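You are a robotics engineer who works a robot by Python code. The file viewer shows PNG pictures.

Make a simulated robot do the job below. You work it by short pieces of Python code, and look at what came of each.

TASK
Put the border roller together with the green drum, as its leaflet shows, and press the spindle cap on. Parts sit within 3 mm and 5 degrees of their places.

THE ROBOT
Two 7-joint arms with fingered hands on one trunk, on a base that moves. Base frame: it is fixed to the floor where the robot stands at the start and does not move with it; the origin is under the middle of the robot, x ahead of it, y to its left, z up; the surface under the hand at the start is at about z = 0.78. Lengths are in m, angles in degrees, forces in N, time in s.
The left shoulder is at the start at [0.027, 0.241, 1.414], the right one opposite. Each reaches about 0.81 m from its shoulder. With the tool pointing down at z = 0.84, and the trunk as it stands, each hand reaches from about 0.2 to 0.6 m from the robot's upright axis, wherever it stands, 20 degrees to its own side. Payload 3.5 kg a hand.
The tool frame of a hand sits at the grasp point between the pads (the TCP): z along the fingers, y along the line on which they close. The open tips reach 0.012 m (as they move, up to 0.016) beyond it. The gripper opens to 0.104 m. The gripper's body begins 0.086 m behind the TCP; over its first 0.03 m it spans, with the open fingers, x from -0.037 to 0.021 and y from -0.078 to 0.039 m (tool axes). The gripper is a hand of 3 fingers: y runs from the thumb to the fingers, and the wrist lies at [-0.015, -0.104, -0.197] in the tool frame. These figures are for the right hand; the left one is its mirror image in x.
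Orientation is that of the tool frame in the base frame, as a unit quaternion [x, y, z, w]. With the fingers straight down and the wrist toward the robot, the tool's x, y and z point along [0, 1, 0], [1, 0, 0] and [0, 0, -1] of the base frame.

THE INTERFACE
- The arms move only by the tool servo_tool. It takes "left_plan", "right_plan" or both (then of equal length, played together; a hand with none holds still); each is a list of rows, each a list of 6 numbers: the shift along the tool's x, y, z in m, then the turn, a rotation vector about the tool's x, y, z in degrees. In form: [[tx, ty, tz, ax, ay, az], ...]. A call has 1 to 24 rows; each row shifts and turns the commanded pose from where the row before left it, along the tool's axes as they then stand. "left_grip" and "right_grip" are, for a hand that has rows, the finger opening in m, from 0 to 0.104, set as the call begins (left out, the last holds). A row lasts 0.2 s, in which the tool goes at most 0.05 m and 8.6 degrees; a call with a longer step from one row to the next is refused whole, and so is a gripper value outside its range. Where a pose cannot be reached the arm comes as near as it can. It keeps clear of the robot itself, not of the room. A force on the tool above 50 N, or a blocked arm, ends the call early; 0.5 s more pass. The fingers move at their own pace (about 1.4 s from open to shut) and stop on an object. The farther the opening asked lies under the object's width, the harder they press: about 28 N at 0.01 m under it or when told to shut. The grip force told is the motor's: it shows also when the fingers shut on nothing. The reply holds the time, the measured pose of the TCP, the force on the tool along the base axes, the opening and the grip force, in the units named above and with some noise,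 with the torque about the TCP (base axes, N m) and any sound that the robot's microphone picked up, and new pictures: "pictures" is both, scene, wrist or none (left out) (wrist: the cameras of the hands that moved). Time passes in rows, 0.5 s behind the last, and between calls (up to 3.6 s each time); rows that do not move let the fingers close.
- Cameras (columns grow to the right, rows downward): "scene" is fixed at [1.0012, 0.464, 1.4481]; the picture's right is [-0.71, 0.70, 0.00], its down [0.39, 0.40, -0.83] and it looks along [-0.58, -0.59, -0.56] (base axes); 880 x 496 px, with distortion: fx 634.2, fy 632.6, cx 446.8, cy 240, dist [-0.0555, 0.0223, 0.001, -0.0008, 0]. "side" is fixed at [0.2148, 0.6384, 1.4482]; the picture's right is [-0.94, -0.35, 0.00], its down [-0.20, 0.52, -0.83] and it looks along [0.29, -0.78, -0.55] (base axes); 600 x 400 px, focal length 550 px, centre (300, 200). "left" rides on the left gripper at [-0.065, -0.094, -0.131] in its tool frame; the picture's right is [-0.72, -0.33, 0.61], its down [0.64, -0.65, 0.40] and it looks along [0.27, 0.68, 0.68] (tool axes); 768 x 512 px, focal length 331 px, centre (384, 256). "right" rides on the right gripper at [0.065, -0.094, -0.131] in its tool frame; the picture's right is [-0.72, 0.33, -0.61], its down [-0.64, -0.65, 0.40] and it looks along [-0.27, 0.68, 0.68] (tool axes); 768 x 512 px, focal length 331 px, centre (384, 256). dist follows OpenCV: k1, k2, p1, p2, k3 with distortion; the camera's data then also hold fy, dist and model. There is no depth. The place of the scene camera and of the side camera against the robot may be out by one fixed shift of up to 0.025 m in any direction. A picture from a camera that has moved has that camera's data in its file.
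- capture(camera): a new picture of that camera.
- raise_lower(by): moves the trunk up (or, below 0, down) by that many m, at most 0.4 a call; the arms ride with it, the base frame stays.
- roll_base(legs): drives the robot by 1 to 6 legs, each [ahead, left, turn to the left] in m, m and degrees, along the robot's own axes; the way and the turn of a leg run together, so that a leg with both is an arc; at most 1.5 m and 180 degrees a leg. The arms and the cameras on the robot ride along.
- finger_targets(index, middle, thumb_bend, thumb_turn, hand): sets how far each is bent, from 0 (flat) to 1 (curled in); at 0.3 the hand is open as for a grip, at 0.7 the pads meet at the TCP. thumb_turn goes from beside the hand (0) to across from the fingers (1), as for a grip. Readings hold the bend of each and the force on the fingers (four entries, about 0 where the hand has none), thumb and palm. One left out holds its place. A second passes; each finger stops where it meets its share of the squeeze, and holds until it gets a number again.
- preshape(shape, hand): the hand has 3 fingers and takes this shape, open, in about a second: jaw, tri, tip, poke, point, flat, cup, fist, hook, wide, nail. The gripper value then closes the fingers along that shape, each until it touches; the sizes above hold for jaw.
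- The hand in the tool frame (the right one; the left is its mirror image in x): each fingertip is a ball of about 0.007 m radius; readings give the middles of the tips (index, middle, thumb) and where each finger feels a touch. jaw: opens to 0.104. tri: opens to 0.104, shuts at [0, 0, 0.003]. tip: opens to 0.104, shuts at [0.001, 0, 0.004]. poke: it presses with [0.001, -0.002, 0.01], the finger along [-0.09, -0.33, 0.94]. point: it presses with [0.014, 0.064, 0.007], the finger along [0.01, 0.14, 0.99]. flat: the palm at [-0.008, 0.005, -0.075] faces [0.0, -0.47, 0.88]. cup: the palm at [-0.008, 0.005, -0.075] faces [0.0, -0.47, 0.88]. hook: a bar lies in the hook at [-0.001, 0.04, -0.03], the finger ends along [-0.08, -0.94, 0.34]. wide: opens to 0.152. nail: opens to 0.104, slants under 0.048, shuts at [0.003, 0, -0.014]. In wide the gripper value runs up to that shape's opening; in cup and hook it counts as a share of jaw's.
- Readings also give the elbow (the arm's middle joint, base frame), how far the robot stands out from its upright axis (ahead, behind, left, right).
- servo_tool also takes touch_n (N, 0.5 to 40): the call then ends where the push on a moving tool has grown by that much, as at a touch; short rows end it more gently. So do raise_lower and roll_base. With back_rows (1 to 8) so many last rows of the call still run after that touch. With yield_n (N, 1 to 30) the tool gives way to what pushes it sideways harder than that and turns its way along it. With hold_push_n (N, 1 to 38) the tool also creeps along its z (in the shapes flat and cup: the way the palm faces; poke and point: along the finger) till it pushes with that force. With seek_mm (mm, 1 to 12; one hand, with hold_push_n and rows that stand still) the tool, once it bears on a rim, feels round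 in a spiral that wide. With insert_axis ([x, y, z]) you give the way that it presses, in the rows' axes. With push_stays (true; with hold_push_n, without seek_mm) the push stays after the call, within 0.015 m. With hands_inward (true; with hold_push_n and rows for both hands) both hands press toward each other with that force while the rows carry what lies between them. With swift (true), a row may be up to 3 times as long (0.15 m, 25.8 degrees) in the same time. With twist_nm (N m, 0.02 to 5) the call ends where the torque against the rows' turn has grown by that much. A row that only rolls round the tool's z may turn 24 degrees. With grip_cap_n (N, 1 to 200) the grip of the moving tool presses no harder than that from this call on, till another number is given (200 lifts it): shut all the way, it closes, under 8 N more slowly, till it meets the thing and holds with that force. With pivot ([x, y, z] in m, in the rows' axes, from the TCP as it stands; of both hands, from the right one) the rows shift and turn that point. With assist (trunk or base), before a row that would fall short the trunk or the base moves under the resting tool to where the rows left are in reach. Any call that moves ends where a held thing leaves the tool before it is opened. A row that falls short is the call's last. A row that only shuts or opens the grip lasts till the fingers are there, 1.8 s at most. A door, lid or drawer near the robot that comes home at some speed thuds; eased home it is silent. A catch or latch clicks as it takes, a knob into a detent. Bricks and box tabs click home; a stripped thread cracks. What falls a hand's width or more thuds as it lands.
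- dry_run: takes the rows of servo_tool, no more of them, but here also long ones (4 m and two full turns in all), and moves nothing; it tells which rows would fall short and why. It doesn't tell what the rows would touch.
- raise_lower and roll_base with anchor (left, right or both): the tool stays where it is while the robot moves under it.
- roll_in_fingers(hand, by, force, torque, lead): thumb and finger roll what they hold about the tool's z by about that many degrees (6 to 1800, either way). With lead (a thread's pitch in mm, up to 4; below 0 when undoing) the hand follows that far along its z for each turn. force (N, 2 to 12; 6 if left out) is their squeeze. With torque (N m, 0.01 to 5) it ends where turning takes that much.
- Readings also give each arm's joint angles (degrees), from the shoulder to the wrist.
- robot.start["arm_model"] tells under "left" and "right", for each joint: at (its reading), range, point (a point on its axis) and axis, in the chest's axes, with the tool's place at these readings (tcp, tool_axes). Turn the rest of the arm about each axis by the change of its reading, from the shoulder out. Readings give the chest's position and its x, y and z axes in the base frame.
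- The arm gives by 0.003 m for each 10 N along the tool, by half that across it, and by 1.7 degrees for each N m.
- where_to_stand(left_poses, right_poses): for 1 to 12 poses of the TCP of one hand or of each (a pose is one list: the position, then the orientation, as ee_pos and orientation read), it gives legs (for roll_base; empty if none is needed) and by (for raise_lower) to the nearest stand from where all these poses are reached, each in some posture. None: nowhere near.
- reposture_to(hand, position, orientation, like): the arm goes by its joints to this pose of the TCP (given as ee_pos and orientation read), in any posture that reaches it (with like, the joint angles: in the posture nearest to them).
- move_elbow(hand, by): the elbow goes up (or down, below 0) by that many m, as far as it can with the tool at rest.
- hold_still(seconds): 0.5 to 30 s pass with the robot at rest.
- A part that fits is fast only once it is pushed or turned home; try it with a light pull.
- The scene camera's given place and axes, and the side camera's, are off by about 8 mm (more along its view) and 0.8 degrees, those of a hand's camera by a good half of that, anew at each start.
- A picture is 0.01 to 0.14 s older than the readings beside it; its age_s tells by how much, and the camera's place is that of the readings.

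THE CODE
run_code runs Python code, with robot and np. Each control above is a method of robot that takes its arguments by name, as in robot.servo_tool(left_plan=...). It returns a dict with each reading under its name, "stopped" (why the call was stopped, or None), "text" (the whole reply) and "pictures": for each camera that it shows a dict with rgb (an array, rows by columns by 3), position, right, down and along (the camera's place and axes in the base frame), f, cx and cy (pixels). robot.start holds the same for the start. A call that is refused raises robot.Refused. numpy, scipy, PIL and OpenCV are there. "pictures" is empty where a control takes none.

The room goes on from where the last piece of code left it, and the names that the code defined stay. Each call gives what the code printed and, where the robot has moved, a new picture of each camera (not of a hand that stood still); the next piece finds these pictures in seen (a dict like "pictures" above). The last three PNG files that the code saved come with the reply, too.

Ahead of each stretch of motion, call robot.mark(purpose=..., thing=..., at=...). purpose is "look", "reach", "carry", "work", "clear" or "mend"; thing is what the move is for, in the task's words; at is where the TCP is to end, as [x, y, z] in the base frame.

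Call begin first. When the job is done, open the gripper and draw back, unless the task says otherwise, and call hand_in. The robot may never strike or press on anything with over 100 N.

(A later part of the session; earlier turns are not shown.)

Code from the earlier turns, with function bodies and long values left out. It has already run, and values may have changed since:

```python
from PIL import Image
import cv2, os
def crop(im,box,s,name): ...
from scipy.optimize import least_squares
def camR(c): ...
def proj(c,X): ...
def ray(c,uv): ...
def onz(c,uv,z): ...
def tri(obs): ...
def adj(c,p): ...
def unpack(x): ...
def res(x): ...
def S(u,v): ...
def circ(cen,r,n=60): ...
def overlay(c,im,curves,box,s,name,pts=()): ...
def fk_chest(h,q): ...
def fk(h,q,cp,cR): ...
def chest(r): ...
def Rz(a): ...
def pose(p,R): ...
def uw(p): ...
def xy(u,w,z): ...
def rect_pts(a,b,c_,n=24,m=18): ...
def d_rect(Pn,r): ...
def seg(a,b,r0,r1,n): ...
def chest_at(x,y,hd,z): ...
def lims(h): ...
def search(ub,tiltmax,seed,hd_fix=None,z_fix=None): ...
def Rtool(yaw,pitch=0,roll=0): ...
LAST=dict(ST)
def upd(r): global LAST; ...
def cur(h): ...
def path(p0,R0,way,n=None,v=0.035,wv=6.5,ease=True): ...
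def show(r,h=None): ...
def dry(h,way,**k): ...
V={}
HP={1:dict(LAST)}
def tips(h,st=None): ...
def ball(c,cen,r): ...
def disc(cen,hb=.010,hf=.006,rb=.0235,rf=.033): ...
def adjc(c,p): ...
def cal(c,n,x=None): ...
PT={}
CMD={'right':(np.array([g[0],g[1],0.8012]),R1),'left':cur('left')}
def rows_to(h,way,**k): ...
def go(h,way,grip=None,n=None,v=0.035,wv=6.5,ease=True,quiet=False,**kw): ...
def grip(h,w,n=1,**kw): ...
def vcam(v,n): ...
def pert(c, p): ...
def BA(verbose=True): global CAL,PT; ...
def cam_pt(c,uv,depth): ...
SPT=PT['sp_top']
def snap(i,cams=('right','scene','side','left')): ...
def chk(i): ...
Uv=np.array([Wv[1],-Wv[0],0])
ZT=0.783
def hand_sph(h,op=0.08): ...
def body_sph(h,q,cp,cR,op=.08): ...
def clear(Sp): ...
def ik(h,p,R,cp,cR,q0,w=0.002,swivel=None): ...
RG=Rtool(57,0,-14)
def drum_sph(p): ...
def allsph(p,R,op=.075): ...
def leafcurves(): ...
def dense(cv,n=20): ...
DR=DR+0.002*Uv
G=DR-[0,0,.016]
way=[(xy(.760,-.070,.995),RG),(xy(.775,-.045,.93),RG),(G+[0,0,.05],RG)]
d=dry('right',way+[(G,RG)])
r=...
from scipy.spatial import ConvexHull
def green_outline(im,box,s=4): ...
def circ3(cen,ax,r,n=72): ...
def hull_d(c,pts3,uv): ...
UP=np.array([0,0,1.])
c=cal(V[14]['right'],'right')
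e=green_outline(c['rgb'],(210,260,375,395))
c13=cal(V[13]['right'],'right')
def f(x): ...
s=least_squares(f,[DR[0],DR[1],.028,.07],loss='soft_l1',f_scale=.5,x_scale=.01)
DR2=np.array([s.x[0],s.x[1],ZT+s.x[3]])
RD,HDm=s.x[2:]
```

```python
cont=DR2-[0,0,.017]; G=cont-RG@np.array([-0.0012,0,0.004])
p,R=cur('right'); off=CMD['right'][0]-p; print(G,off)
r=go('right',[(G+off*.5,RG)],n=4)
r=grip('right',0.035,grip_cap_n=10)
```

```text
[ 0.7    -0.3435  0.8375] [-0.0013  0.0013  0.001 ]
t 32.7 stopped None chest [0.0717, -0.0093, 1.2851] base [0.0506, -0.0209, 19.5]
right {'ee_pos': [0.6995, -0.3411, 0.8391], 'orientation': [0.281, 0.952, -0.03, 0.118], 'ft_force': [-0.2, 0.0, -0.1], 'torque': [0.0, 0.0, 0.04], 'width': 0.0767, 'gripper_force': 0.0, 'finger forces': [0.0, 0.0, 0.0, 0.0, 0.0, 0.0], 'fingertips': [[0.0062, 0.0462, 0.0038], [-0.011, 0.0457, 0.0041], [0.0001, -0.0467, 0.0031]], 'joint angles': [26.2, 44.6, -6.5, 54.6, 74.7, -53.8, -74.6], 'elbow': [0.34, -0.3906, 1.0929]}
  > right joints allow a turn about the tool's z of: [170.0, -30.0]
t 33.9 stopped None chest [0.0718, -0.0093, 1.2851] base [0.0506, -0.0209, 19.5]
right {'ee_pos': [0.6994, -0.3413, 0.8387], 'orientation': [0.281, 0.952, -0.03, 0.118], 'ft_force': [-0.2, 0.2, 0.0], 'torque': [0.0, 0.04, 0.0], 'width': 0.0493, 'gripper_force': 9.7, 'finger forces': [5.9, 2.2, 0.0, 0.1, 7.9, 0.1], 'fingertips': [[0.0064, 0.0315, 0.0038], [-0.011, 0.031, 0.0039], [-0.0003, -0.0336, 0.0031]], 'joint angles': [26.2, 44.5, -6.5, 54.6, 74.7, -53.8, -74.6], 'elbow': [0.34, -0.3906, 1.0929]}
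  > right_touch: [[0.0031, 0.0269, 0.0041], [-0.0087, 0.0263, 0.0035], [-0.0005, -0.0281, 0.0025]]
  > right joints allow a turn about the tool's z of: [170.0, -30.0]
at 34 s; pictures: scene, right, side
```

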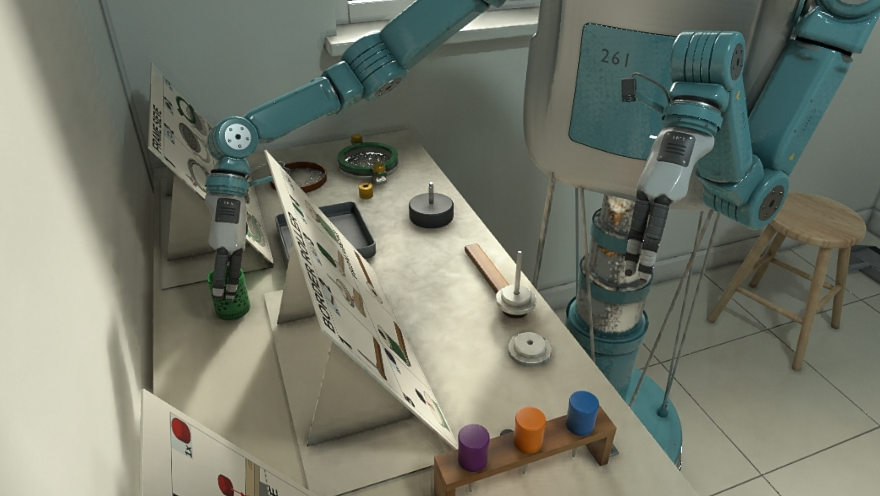

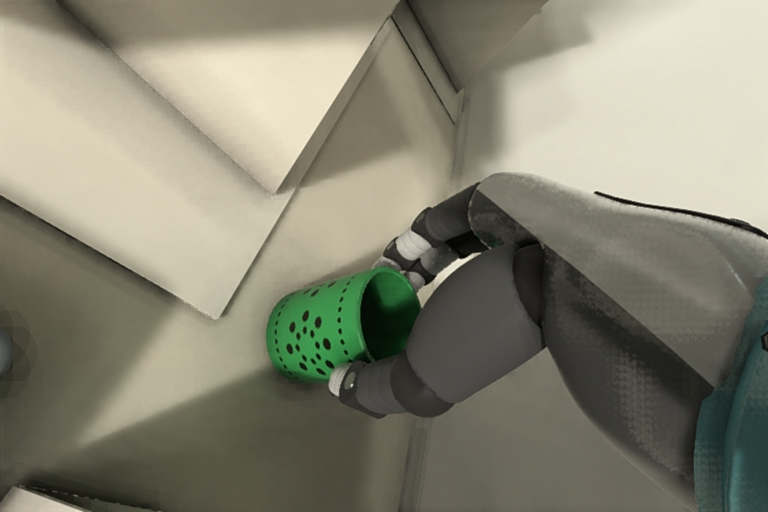

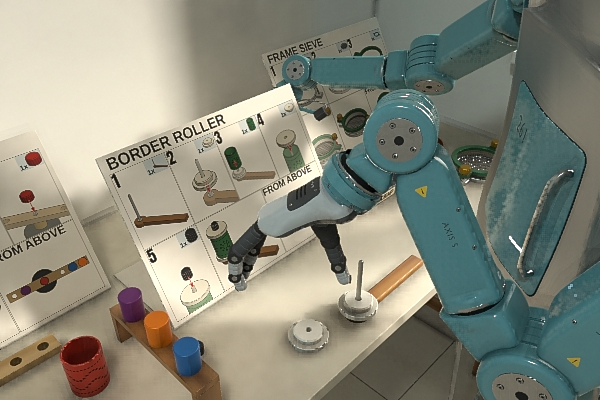

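```python
snap(15,('right','scene'))
p,R=cur('right'); c=cal(V[15]['right'],'right')
def go2(wayL,wayR,gl=None,gr=None,n=None,v=.035,wv=6.5,dryrun=False,**kw):
    a=path(*CMD['left'],wayL,v=v,wv=wv,n=n)[0]; b=path(*CMD['right'],wayR,v=v,wv=wv,n=n)[0]; N=max(len(a),len(b))
    a=path(*CMD['left'],wayL,v=v,wv=wv,n=N)[0]; b=path(*CMD['right'],wayR,v=v,wv=wv,n=N)[0]
    if dryrun:
        r=robot.dry_run(left_plan=a,right_plan=b); print(N,r['text']); return r
    if gl is not None: kw['left_grip']=gl
    if gr is not None: kw['right_grip']=gr
    r=upd(robot.servo_tool(left_plan=a,right_plan=b,**kw))
    for h,w in(('left',wayL),('right',wayR)): CMD[h]=(np.array(w[-1][0],float),w[-1][1]) if not r['stopped'] else cur(h)
    show(r); return r
RG2=Rtool(47,0,-14); RG3=Rtool(25,0,-14)
G0=CMD['right'][0]
wayR=[(G0+[0,0,.05],RG),(xy(.767,-.056,.963),RG),(xy(.749,-.093,1.021),RG),(xy(.715,-.138,1.06),RG),(xy(.645,-.153,1.055),RG),(xy(.54,-.12,1.025),RG),(xy(.46,-.04,1.0),RG2)]
wayL=[([0.435,0.195,0.985],Rtool(-10))]
rows,Pp,RR=path(*CMD['right'],wayR,v=.035)
print([round(clear(allsph(a,b_,.05)).min(),3) for a,b_ in zip(Pp,RR)],Pp[-1])
go2(wayL,wayR,dryrun=True)
cpA,cRA=chest(LAST); cpB=np.array([-0.005,0,0])+Rz(-19.5)@(cpA-[0.0506,-0.0209,0]); cRB=Rz(-19.5)@cRA
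for cp,cR in((cpA,cRA),(cpB,cRB)):
    print(ik('left',np.array(wayL[0][0]),wayL[0][1],cp,cR,np.array(LAST['left_joint angles']))[0].round(),ik('right',Pp[-1],RG2,cp,cR,np.array([0,30,10,120,60,-90,-40.]))[0].round())
print(ik('right',SPT+[0,0,.075],RG3,cpB,cRB,np.array([0,20,-20,120,20,-90,0.]))[0].round(),ik('left',PT['cap']+[0,0,.005],Rtool(-10),cpB,cRB,np.array([30,10,0,50,0,-40,0.]))[0].round())
```

```text
[np.float64(0.034), np.float64(0.042), np.float64(0.036), np.float64(0.034), np.float64(0.039), np.float64(0.039), np.float64(0.036), np.float64(0.042), np.float64(0.046), np.float64(0.046), np.float64(0.055), np.float64(0.066), np.float64(0.073), np.float64(0.079), np.float64(0.084), np.float64(0.092), np.float64(0.105), np.float64(0.117), np.float64(0.123)] [ 0.4063 -0.2193  1.    ]
18 right hand would fall short: row 15, 16, 17, 18 (row 15: joint 4 at its end (1 is at the shoulder); short by 0.012 m and 1.0 degrees; the last pose is in reach with the trunk moved by 0.1 m; with assist the robot looks for a place from which the rows are in reach)
left fingertips at the last pose, as now bent (base frame): [[0.492, 0.179, 0.981], [0.496, 0.195, 0.98], [0.378, 0.205, 0.982]]
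right fingertips at the last pose, as now bent (base frame): [[0.424, -0.193, 0.995], [0.436, -0.204, 0.999], [0.385, -0.244, 0.997]]
[ 20.  -2. -20. 120.   9. -99.  -4.] [  -1.    4.   38.  144.   42. -115.  -43.]
[  16.    4.   -6.  126.    7. -101.    1.] [ 14.  23.  -4. 132.  36. -96. -25.]
[  16.   -2.  -46.  125.  -17. -103.   10.] [ 31.  -3.  -8.  61.   2. -52.  -2.]
at 34 s; pictures: scene, side
```

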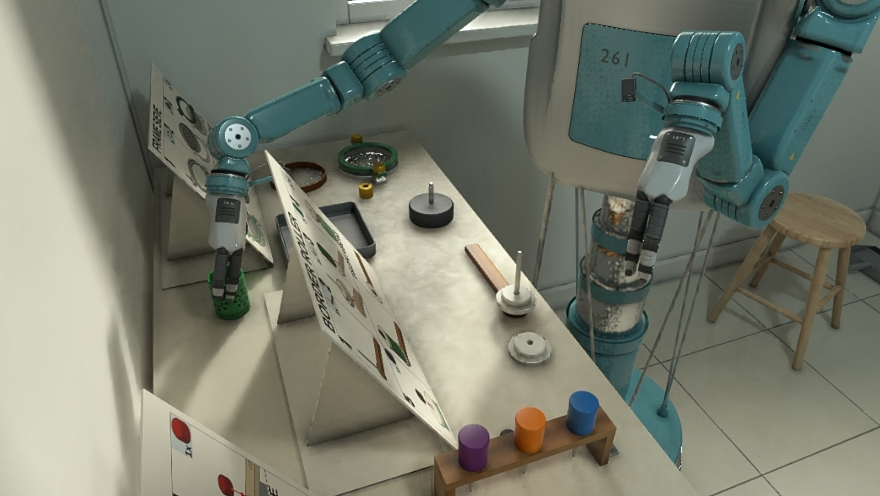

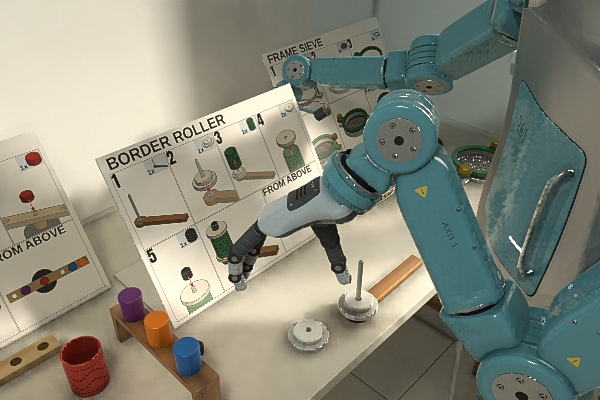

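```python
wayR=wayR[:5]+[(xy(.56,-.125,1.02),Rtool(52,0,-14))]
d=go2(wayL,wayR,dryrun=True)
if 'short' not in d['text']:
    robot.mark(purpose='carry',thing='green drum',at=[float(SPT[0]),float(SPT[1]),0.858])
    r=go2(wayL,wayR,v=.032)
```

```text
14 every row is in reach
left fingertips at the last pose, as now bent (base frame): [[0.492, 0.179, 0.981], [0.496, 0.196, 0.98], [0.378, 0.205, 0.982]]
right fingertips at the last pose, as now bent (base frame): [[0.48, -0.31, 1.015], [0.493, -0.32, 1.019], [0.445, -0.363, 1.017]]
t 37.4 stopped None chest [0.0724, -0.0089, 1.2847] base [0.0507, -0.0209, 19.5]
left {'ee_pos': [0.4372, 0.1954, 0.9838], 'orientation': [0.767, 0.641, -0.001, 0.0], 'ft_force': [0.8, -0.4, -0.2], 'torque': [-0.04, 0.01, 0.0], 'width': 0.1038, 'gripper_force': 0.1, 'finger forces': [0.1, 0.0, 0.0, 0.1, 0.0, 0.1], 'fingertips': [[-0.0053, 0.0582, 0.0037], [0.0102, 0.0581, 0.0035], [0.0003, -0.0598, 0.0025]], 'joint angles': [29.3, 15.1, -34.1, 119.7, 21.7, -93.3, 15.9], 'elbow': [0.1281, 0.3324, 1.0274]}
right {'ee_pos': [0.4657, -0.338, 1.0214], 'orientation': [0.321, 0.939, -0.037, 0.116], 'ft_force': [-0.1, -0.2, 0.7], 'torque': [-0.02, 0.0, 0.02], 'width': 0.0474, 'gripper_force': 10.2, 'finger forces': [6.1, 3.1, 0.0, 0.0, 9.3, 0.0], 'fingertips': [[0.0059, 0.0303, 0.0038], [-0.0122, 0.0305, 0.0039], [-0.0012, -0.0341, 0.0032]], 'joint angles': [-29.2, 37.0, 52.5, 135.3, 70.6, -83.1, -36.4], 'elbow': [0.1314, -0.4553, 1.0881]}
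  > right_touch: [[0.0053, 0.0261, 0.0052], [-0.0102, 0.0255, 0.0024], [-0.0011, -0.0286, 0.0021]]
  > left joints allow a turn about the tool's z of: [210.0, -60.0]
  > right joints allow a turn about the tool's z of: [20.0, -230.0]
at 37 s; pictures: scene, right, left, side
```

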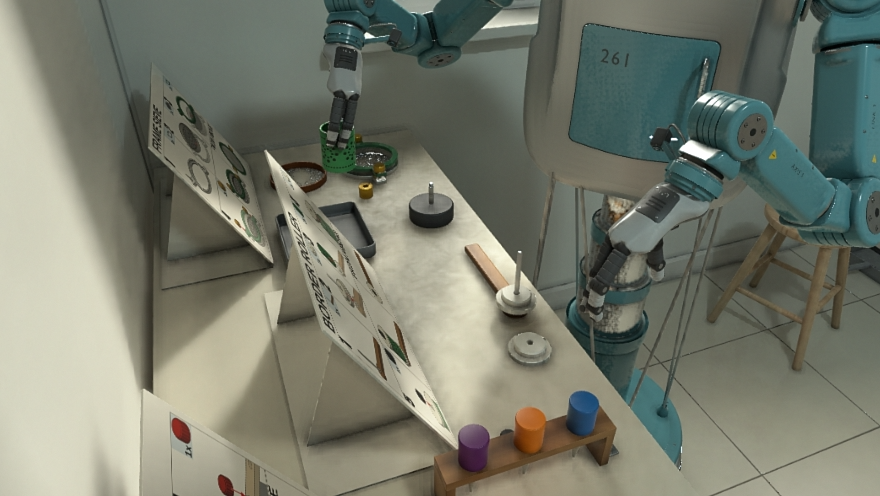

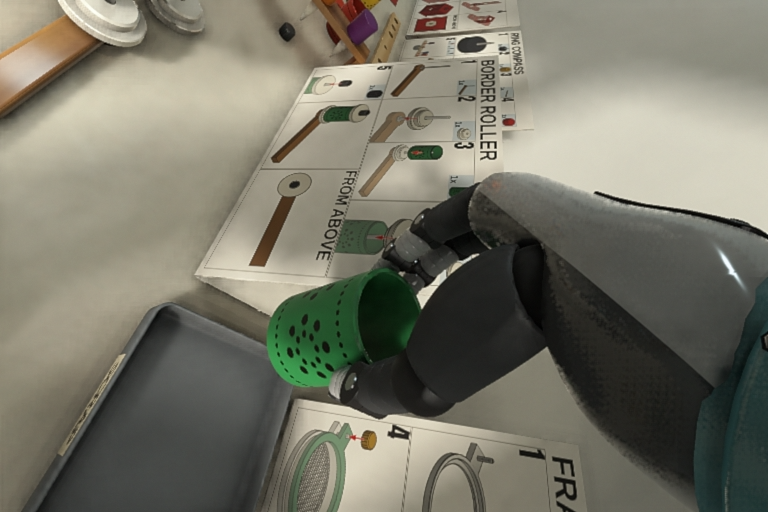

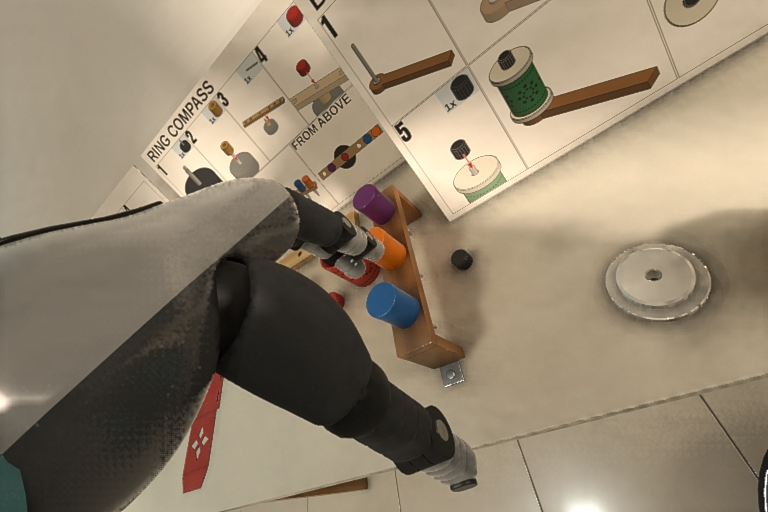

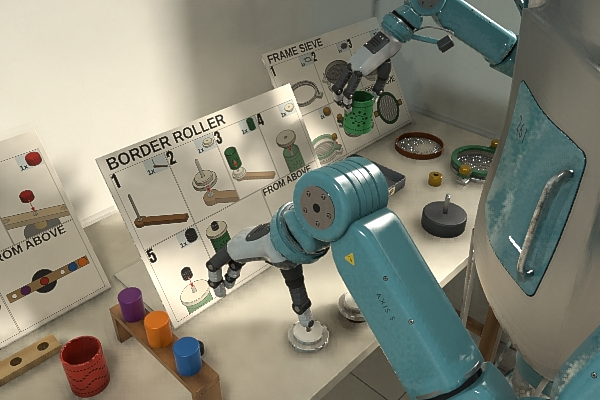

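```python
snap(16)
r=upd(robot.roll_base(legs=[[-0.056,0.031,-19.5]],anchor='both')); show(r)
CMD['right']=(cur('right')[0],CMD['right'][1]);CMD['left']=(cur('left')[0],CMD['left'][1])
```

```text
t 40.9 stopped None chest [0.0138, 0.0044, 1.2844] base [-0.0103, 0.0049, -0.2]
left {'ee_pos': [0.4374, 0.1934, 0.9841], 'orientation': [0.768, 0.641, -0.003, 0.002], 'ft_force': [-0.1, 0.1, 0.4], 'torque': [-0.03, -0.02, 0.0], 'width': 0.1038, 'gripper_force': 0.0, 'finger forces': [0.1, 0.0, 0.0, 0.1, 0.0, 0.0], 'fingertips': [[-0.0053, 0.0582, 0.0037], [0.0102, 0.0581, 0.0035], [0.0003, -0.0598, 0.0025]], 'joint angles': [22.1, 24.9, -20.1, 124.8, 21.0, -94.5, 22.9], 'elbow': [0.1494, 0.3623, 1.0254]}
right {'ee_pos': [0.4632, -0.3394, 1.0211], 'orientation': [0.329, 0.937, -0.037, 0.116], 'ft_force': [-0.3, -0.2, -0.4], 'torque': [-0.01, 0.01, -0.03], 'width': 0.0482, 'gripper_force': 9.8, 'finger forces': [6.8, 3.6, 0.1, 0.1, 9.8, 0.0], 'fingertips': [[0.0059, 0.0303, 0.0038], [-0.0112, 0.0297, 0.0044], [0.0005, -0.0343, 0.0034]], 'joint angles': [23.6, 51.1, -6.8, 109.1, 66.6, -76.5, -34.5], 'elbow': [0.1198, -0.4713, 1.114]}
  > right_touch: [[0.0056, 0.0263, 0.004], [-0.0092, 0.0257, 0.0031], [-0.0001, -0.0294, 0.0032]]
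at 41 s; pictures: scene, side
```

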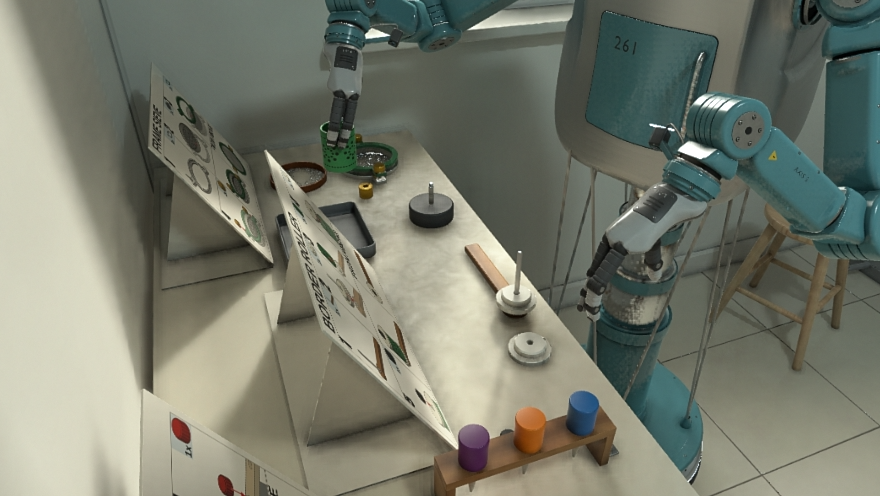

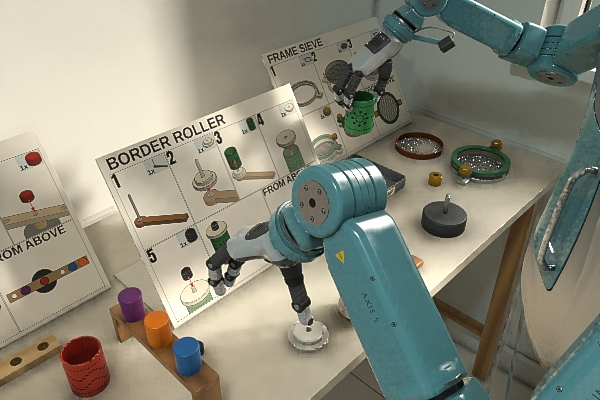

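```python
snap(17)
def cyl(top,ax,r=.028,h=.069): return np.vstack([circ3(top,ax,r),circ3(top-ax*h,ax,r)])
def fit_drum(i,x0,box=(255,255,430,400),keep=None,name='a.png'):
    c=cal(V[i]['right'],'right'); e=green_outline(c['rgb'],box)
    m=((e[:,0]<330)|((e[:,1]<284)&(e[:,0]<415))) if keep is None else keep(e)
    e=e[m]
    def un(x): ax=np.array([x[3],x[4],1.]); return x[:3],ax/np.linalg.norm(ax)
    def f(x):
        top,ax=un(x); return np.r_[hull_d(c,cyl(top,ax,.0276,.068),e)*.3,(x[:3]-x0)/.003,x[3:]/.05]
    s=least_squares(f,np.r_[x0,0,0],loss='soft_l1',f_scale=.3,x_scale=.01); top,ax=un(s.x)
    I=overlay(c,c['rgb'],[circ3(top,ax,.0276),circ3(top,ax,.025),circ3(top-ax*.068,ax,.0276)],(230,230,440,420),5,None)
    for q in e: cv2.circle(I,tuple(np.int32((q-[230,230])*5)),1,(255,255,0))
    Image.fromarray(I).save(name); print('top',top,'tilt deg',np.degrees(ax[:2]).round(2),'res',np.abs(s.fun[:-5]).mean()/.3)
    return top,ax
p,R=np.array(HP[15]['right_ee_pos']),None
top,ax=fit_drum(15,np.array([p[0]+.001,p[1]-.001,ZT+.068]),name='b.png')
p,R=cur('right'); top,ax=fit_drum(17,p+[.001,-.001,.0125]); 
topT=R.T@(top-p); axT=R.T@ax; print(topT,axT)
```

```text
top [ 0.702  -0.3446  0.8496] tilt deg [0.62 0.78] res 0.4994049473366615
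top [ 0.4661 -0.3428  1.0328] tilt deg [0.66 1.1 ] res 0.5176891517343623
[-0.007  -0.0008 -0.0103] [-0.2385  0.0293 -0.9707]
at 41 s; pictures: b.png, a.png
```

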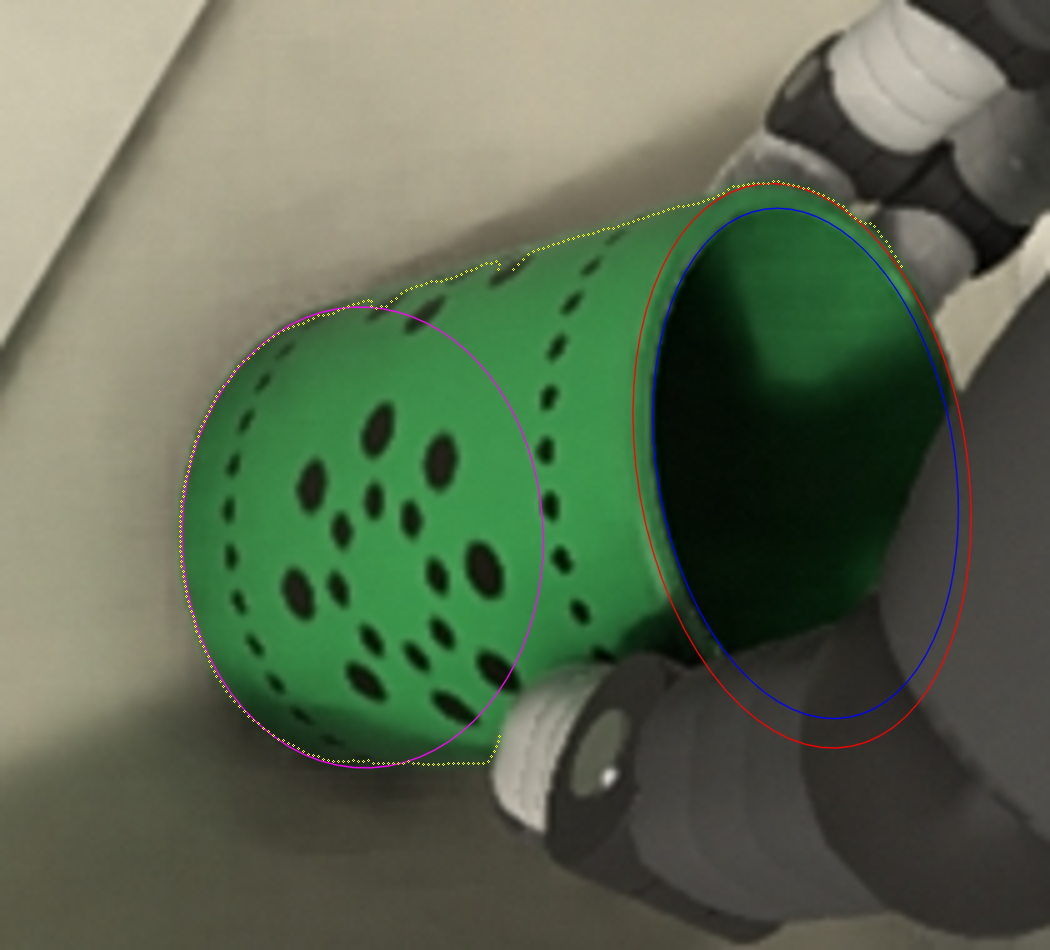

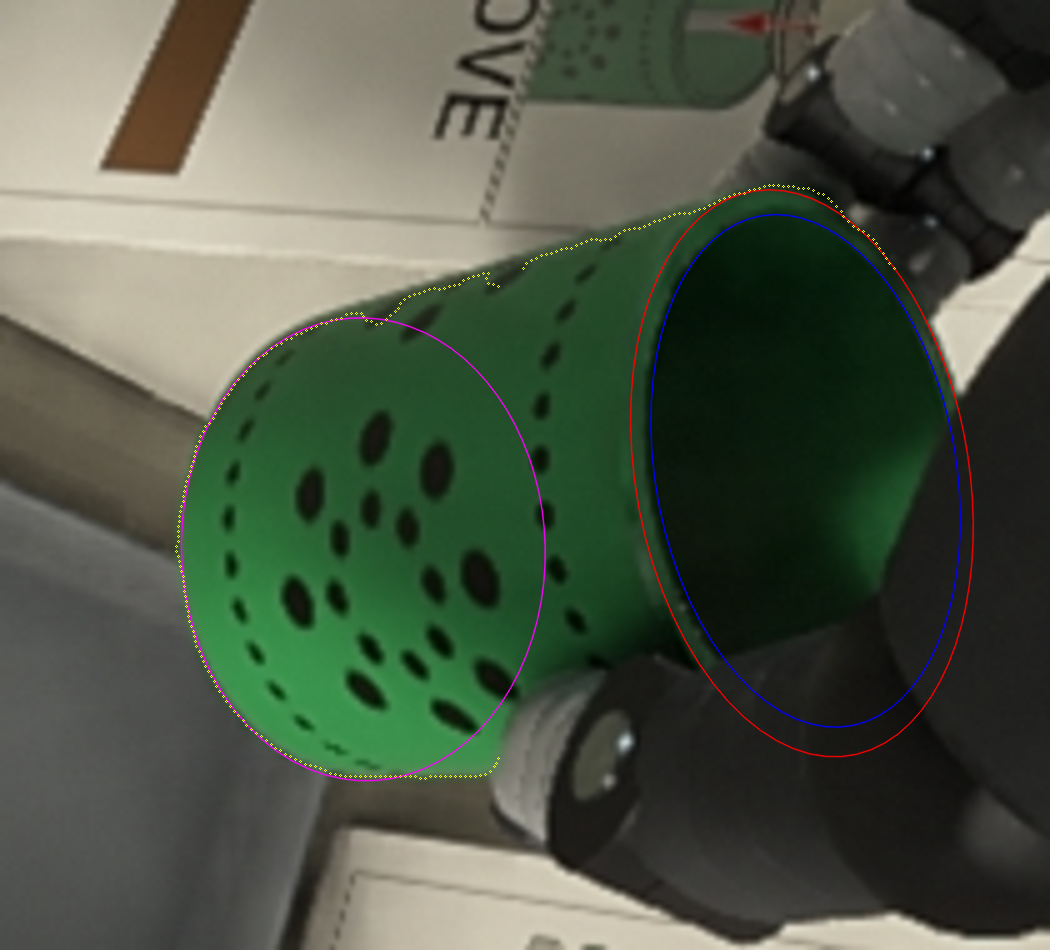

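```python
botT=topT-.068*axT
SP=PT['sp_top'].copy()
def tcp_for(pt,R,loc): return np.array(pt)-R@loc
RG3=Rtool(25,0,-14)
a=tcp_for([SP[0],SP[1],.925],RG3,botT); b=tcp_for([SP[0],SP[1],.821],RG3,botT)
way=[([0.405,-0.16,1.005],Rtool(37,0,-14)),(a+[0.002,-.012,.003],RG3),(a-[0,0,.03],RG3),(b,RG3)]
d=dry('right',way,v=.03)
rows,Pp,RR=path(*CMD['right'],way,v=.03); print(np.array([p_+R_@botT-SP for p_,R_ in zip(Pp,RR)]).round(3))
```

```text
every row is in reach
right fingertips at the last pose, as now bent (base frame): [[0.395, 0.005, 0.873], [0.402, -0.01, 0.877], [0.339, -0.026, 0.875]]
[[ 0.099 -0.325  0.068]
 [ 0.094 -0.31   0.067]
 [ 0.084 -0.282  0.065]
 [ 0.074 -0.254  0.063]
 [ 0.065 -0.225  0.06 ]
 [ 0.055 -0.197  0.057]
 [ 0.047 -0.169  0.054]
 [ 0.038 -0.141  0.051]
 [ 0.028 -0.109  0.048]
 [ 0.019 -0.076  0.045]
 [ 0.01  -0.045  0.041]
 [ 0.004 -0.021  0.035]
 [ 0.001 -0.006  0.021]
 [ 0.     0.    -0.01 ]
 [ 0.     0.    -0.04 ]
 [ 0.     0.    -0.064]
 [ 0.     0.    -0.076]]
at 41 s; pictures: scene, side
```

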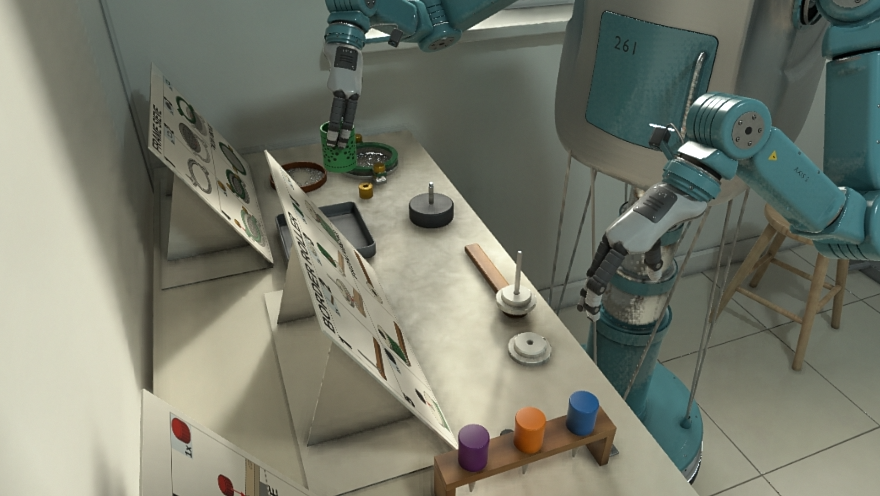

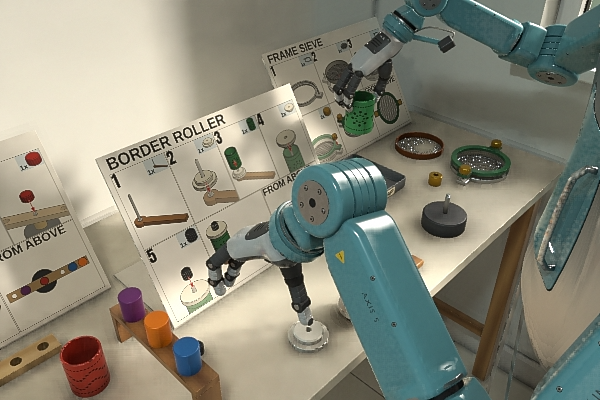

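```python
way[-1]=(b+[0,0,.003],RG3)
r=go('right',way,v=.028)
snap(18)
p,R=cur('right'); top,ax=fit_drum(18,p+R@topT,name='a.png'); bot=top-.068*ax; print('bot-SP',bot-SP)
c=cal(V[18]['right'],'right'); L0=np.array([SP[0],SP[1],.812])
overlay(c,c['rgb'],disc(L0,rb=.0245)[:4]+[circ3(bot,ax,.0276)],(220,260,380,420),7,'a.png')
c=cal(V[18]['scene'],'scene');I1=overlay(c,c['rgb'],disc(L0,rb=.0245)[:4]+[circ3(bot,ax,.0276)],(480,220,560,325),9,None)
c=cal(V[18]['left'],'left');I2=overlay(c,c['rgb'],disc(L0,rb=.0245)[:4]+[circ3(bot,ax,.0276)],(579,150,768,339),5,None)
Image.fromarray(np.hstack([I1,I2])).save('b.png')
```

```text
t 44.8 stopped None chest [0.0136, 0.0047, 1.2846] base [-0.0103, 0.005, -0.2]
right {'ee_pos': [0.3709, -0.0148, 0.8807], 'orientation': [0.537, 0.835, -0.064, 0.102], 'ft_force': [-0.1, 0.5, 0.0], 'torque': [-0.02, 0.01, 0.03], 'width': 0.0482, 'gripper_force': 9.8, 'finger forces': [6.8, 3.7, 0.0, 0.0, 9.8, 0.0], 'fingertips': [[0.0059, 0.0303, 0.0038], [-0.0112, 0.0297, 0.0044], [0.0005, -0.0343, 0.0034]], 'joint angles': [24.9, 12.0, -61.8, 111.8, -8.4, -88.5, 33.6], 'elbow': [0.1497, -0.2746, 1.0068]}
  > right_touch: [[0.005, 0.0259, 0.0043], [-0.0091, 0.0253, 0.0035], [-0.0006, -0.0287, 0.0025]]
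  > right joints allow a turn about the tool's z of: [50.0, -230.0]
top [ 0.3722 -0.0162  0.8924] tilt deg [1.49 0.88] res 0.5484221958449388
bot-SP [ 0.0044  0.0019 -0.0726]
at 45 s; pictures: scene, right, side, a.png, b.png
```

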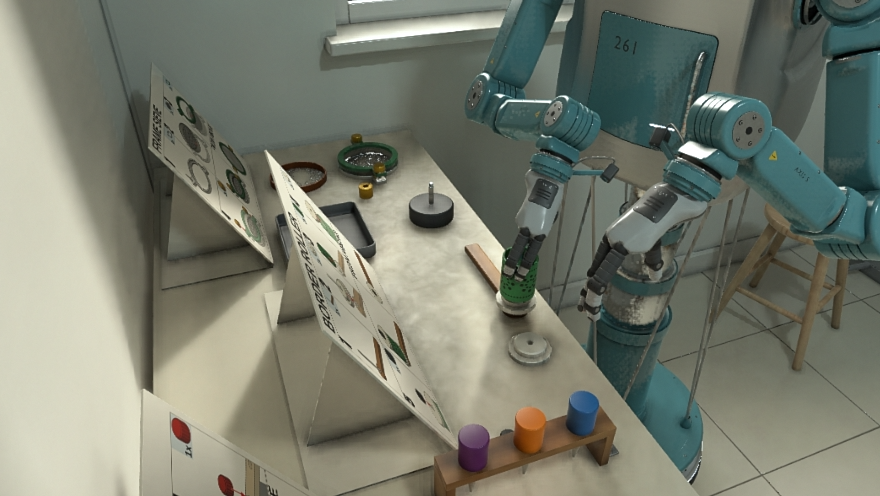

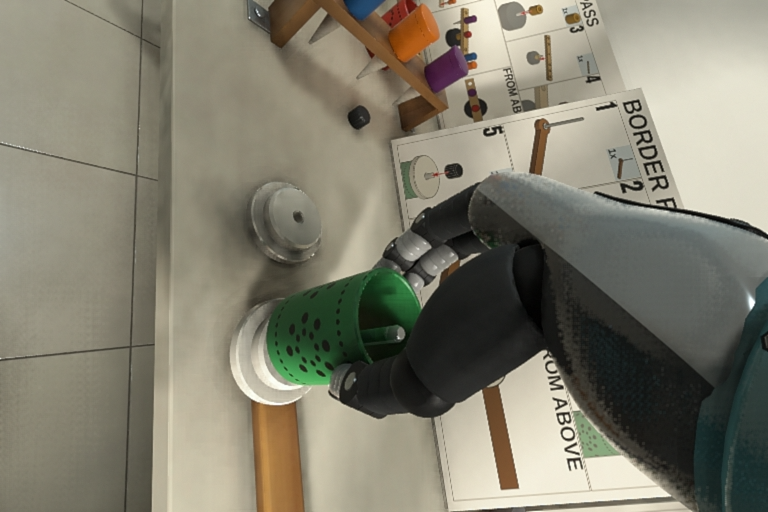

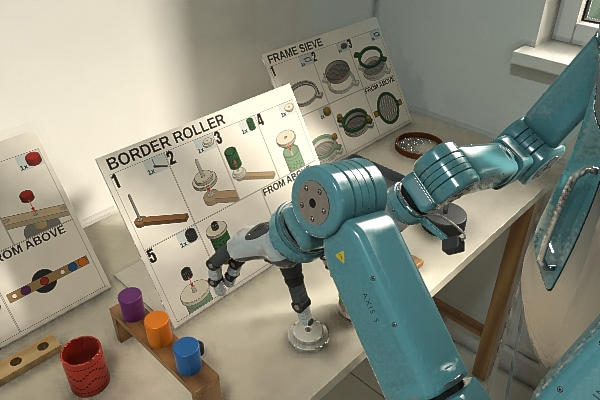

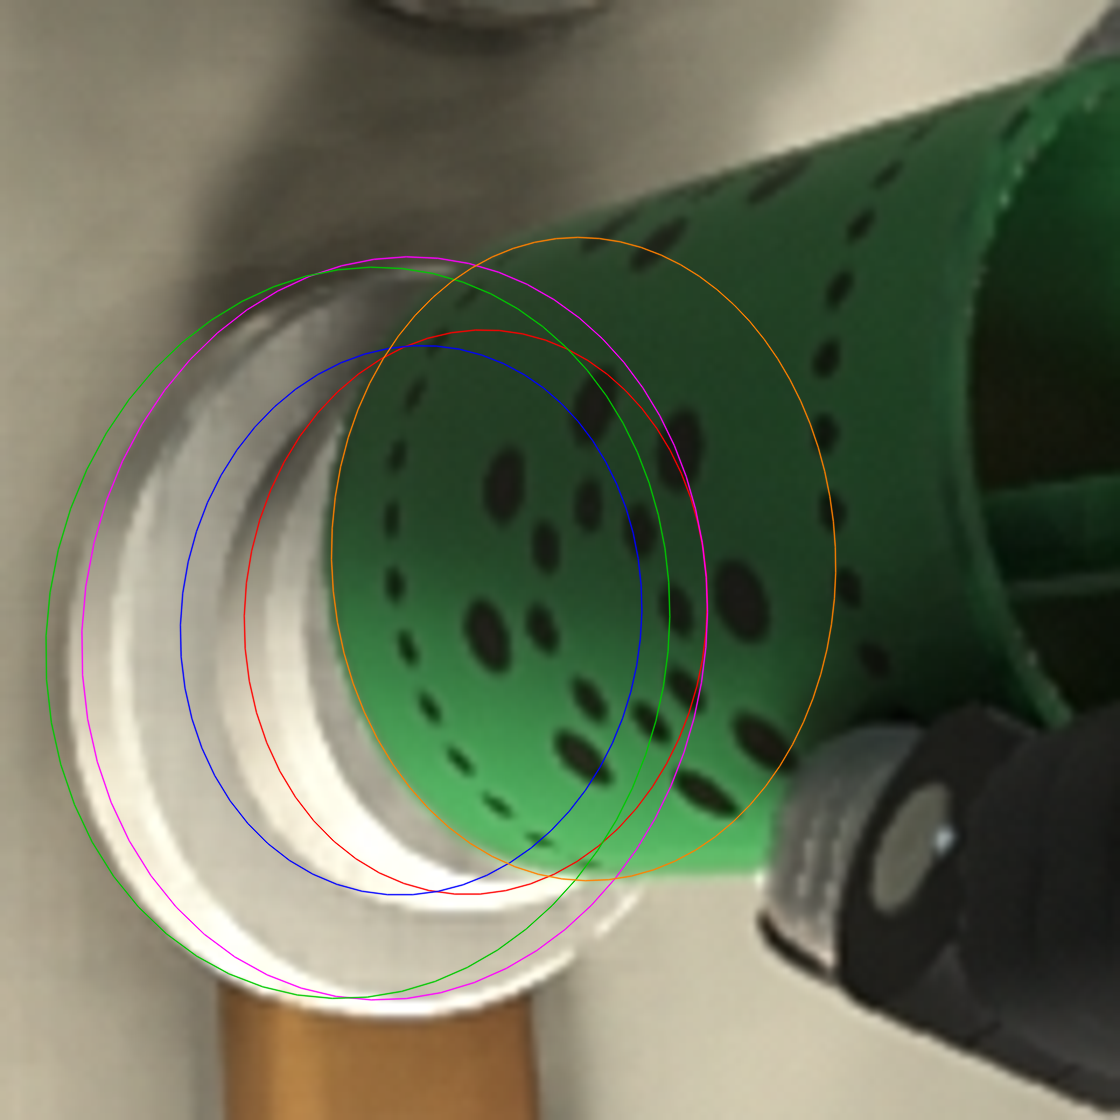

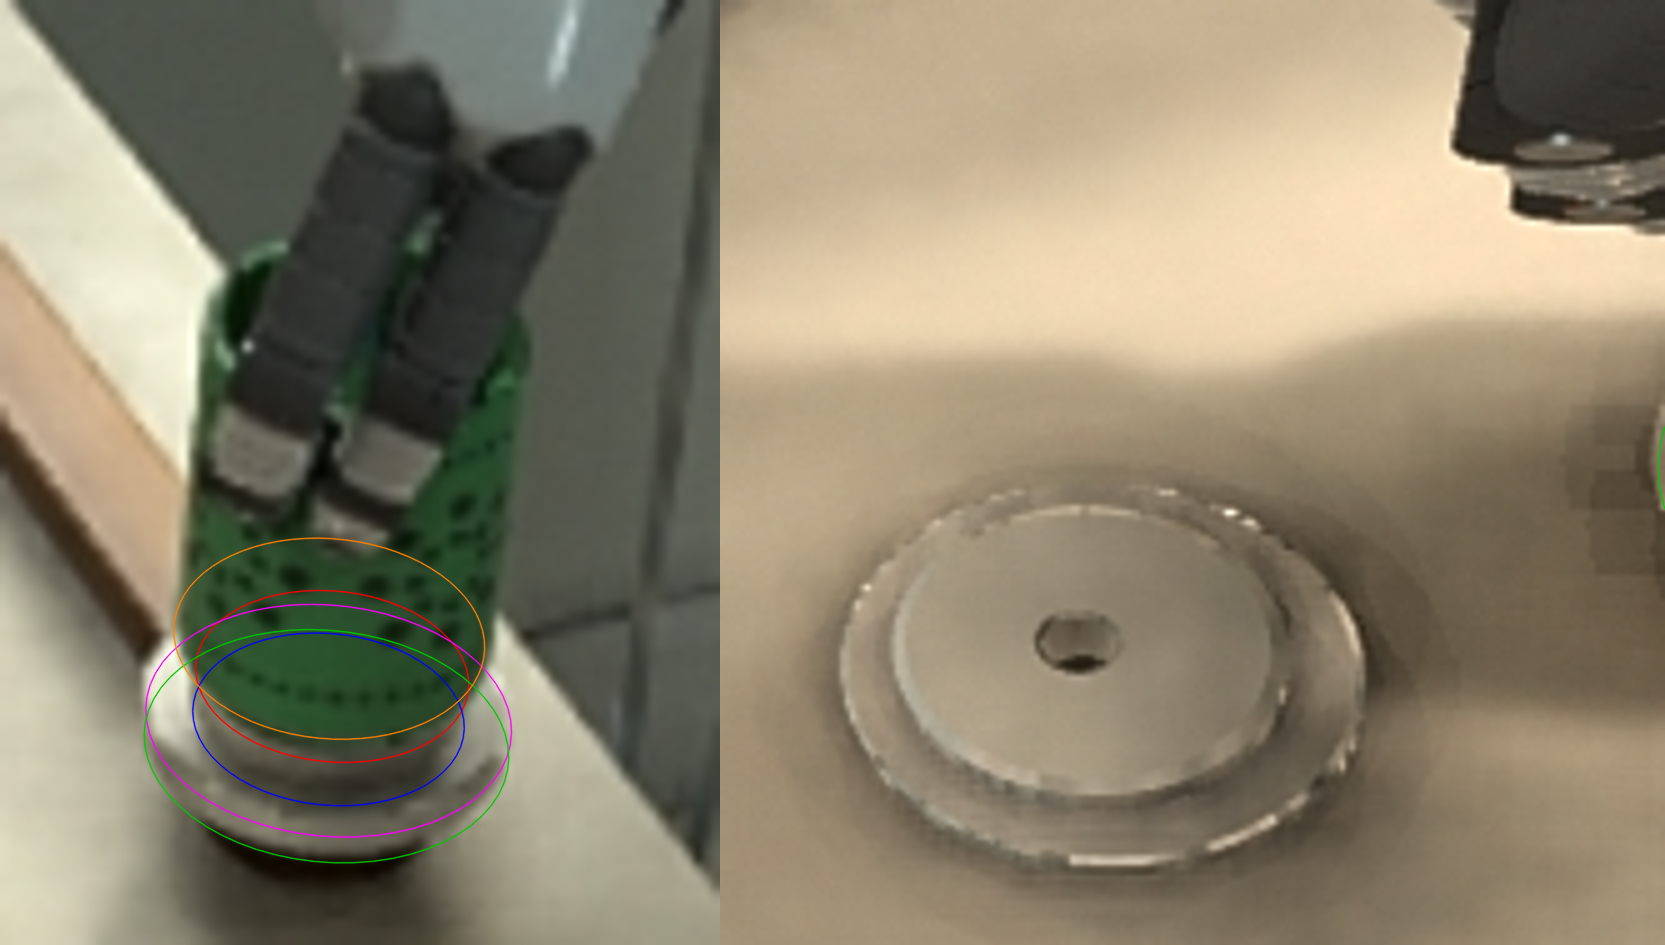

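```python
c=cal(V[18]['right'],'right')
pts=np.array([(70,660),(78,560),(100,470),(140,400),(85,780),(130,890),(220,980),(320,1012),(400,1018),(500,1000),(570,960),(200,338)])/7+[220,260]
def fl(x): 
    cen=np.array([x[0],x[1],x[2]]); return np.vstack([circ(cen-[0,0,.0108],.033),circ(cen-[0,0,.0152],.033),circ(cen-[0,0,.016],.0322),circ(cen-[0,0,.01],.0322)])
for z in(.811,.812,.814):
    s=least_squares(lambda x:hull_d(c,fl([x[0],x[1],z]),pts),SP[:2],x_scale=.01); print(z,s.x,s.fun.round(1),'bot-',bot[:2]-s.x)
print(onz(c,(398.3,333),.897),bot,top)
overlay(c,c['rgb'],[circ(onz(c,(398.3,333),.897),.003)],(350,260,440,370),10,'a.png',pts=[top]);
for k,uv in(('discA',(298,216.5)),('cap',(358.7,117.5)),('lf_bl',(390.5,141))): print(k,onz(c,uv,PT[k][2])-PT[k])
```

```text
0.811 [ 0.3666 -0.0212] [-1.2 -0.3  1.4  2.  -1.3 -0.4  0.3  0.   0.5  1.7  2.1  2.2] bot- [0.0038 0.004 ]
0.812 [ 0.3662 -0.021 ] [-1.2 -0.3  1.3  1.8 -1.2 -0.3  0.4  0.   0.5  1.5  1.9  2. ] bot- [0.0042 0.0037]
0.814 [ 0.3654 -0.0204] [-1.1 -0.4  1.1  1.5 -1.  -0.1  0.5 -0.1  0.3  1.2  1.5  1.5] bot- [0.005  0.0031]
[ 0.3658 -0.0197  0.897 ] [ 0.3704 -0.0173  0.8244] [ 0.3722 -0.0162  0.8924]
discA [-0.0002  0.001   0.    ]
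cap [-0.0021  0.0006  0.    ]
lf_bl [-0.0018  0.0002  0.    ]
at 45 s; pictures: a.png
```

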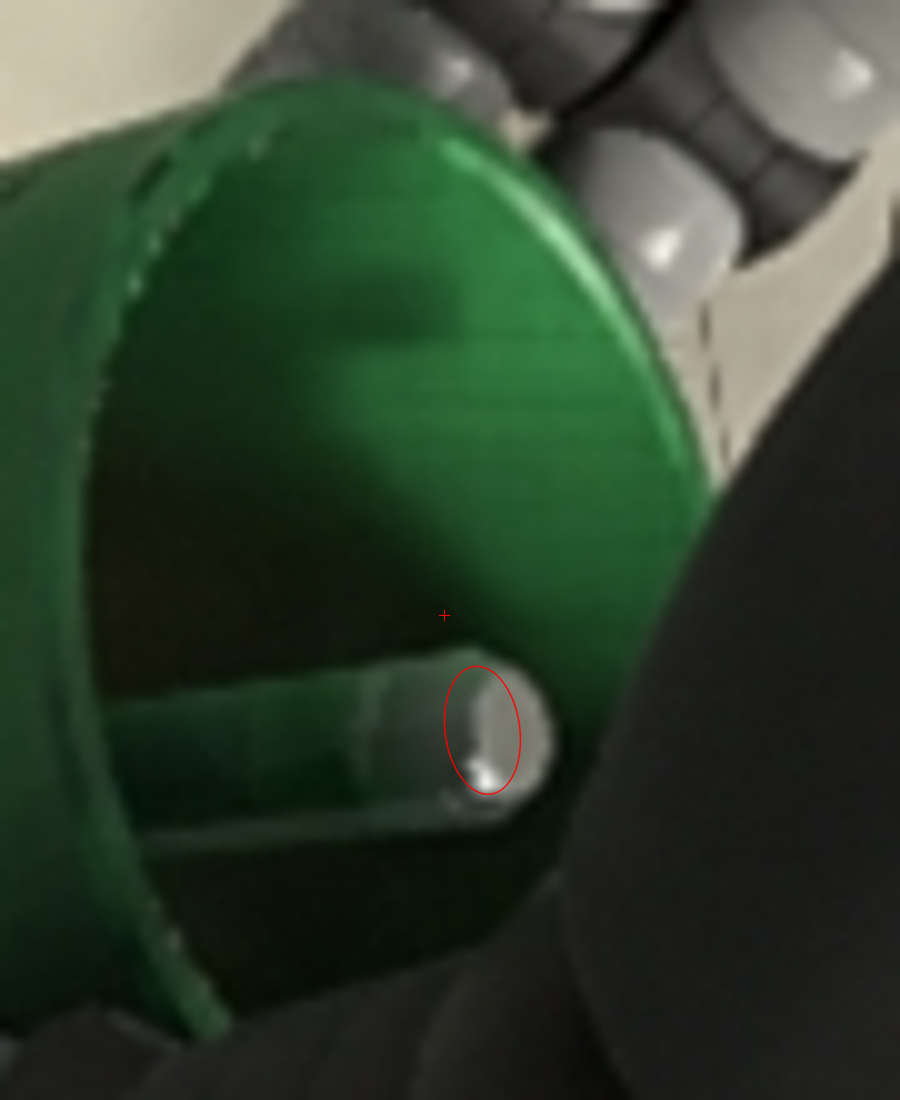

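```python
p0=CMD['right'][0]
r=go('right',[(p0+[-.0025,-.0034,-.008],RG3)],n=3)
snap(19,('right','scene'))
def chk_drum(i):
    p,R=cur('right'); top,ax=fit_drum(i,p+R@topT,name='a.png'); bot=top-.068*ax; print('bot',bot)
    c=cal(V[i]['right'],'right')
    overlay(c,c['rgb'],disc([bot[0],bot[1],.812],rb=.0245,rf=.0335)[1:4]+[circ3(bot,ax,.0276),np.array([bot,bot+[0,0,.897-bot[2]]])],(220,260,430,420),7,'a.png')
    c=cal(V[i]['scene'],'scene');overlay(c,c['rgb'],[],(480,220,560,325),9,'b.png')
chk_drum(19)
```

```text
t 45.7 stopped None chest [0.0136, 0.0046, 1.2846] base [-0.0103, 0.005, -0.2]
right {'ee_pos': [0.3681, -0.0164, 0.8734], 'orientation': [0.537, 0.835, -0.063, 0.102], 'ft_force': [-0.6, -0.2, 0.1], 'torque': [0.0, 0.02, 0.02], 'width': 0.0482, 'gripper_force': 10.7, 'finger forces': [6.8, 3.6, 0.0, 0.0, 9.8, 0.1], 'fingertips': [[0.0059, 0.0303, 0.0038], [-0.0112, 0.0297, 0.0044], [0.0005, -0.0343, 0.0034]], 'joint angles': [24.0, 12.8, -62.1, 111.6, -9.0, -87.1, 34.1], 'elbow': [0.144, -0.2808, 1.0071]}
  > right_touch: [[0.005, 0.0259, 0.0038], [-0.0087, 0.0267, 0.0027], [0.0, -0.0294, 0.0024]]
  > right joints allow a turn about the tool's z of: [50.0, -230.0]
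top [ 0.3703 -0.0208  0.8827] tilt deg [1.73 1.02] res 0.9235623819867184
bot [ 0.3683 -0.0221  0.8147]
at 46 s; pictures: scene, right, side, a.png, b.png
```

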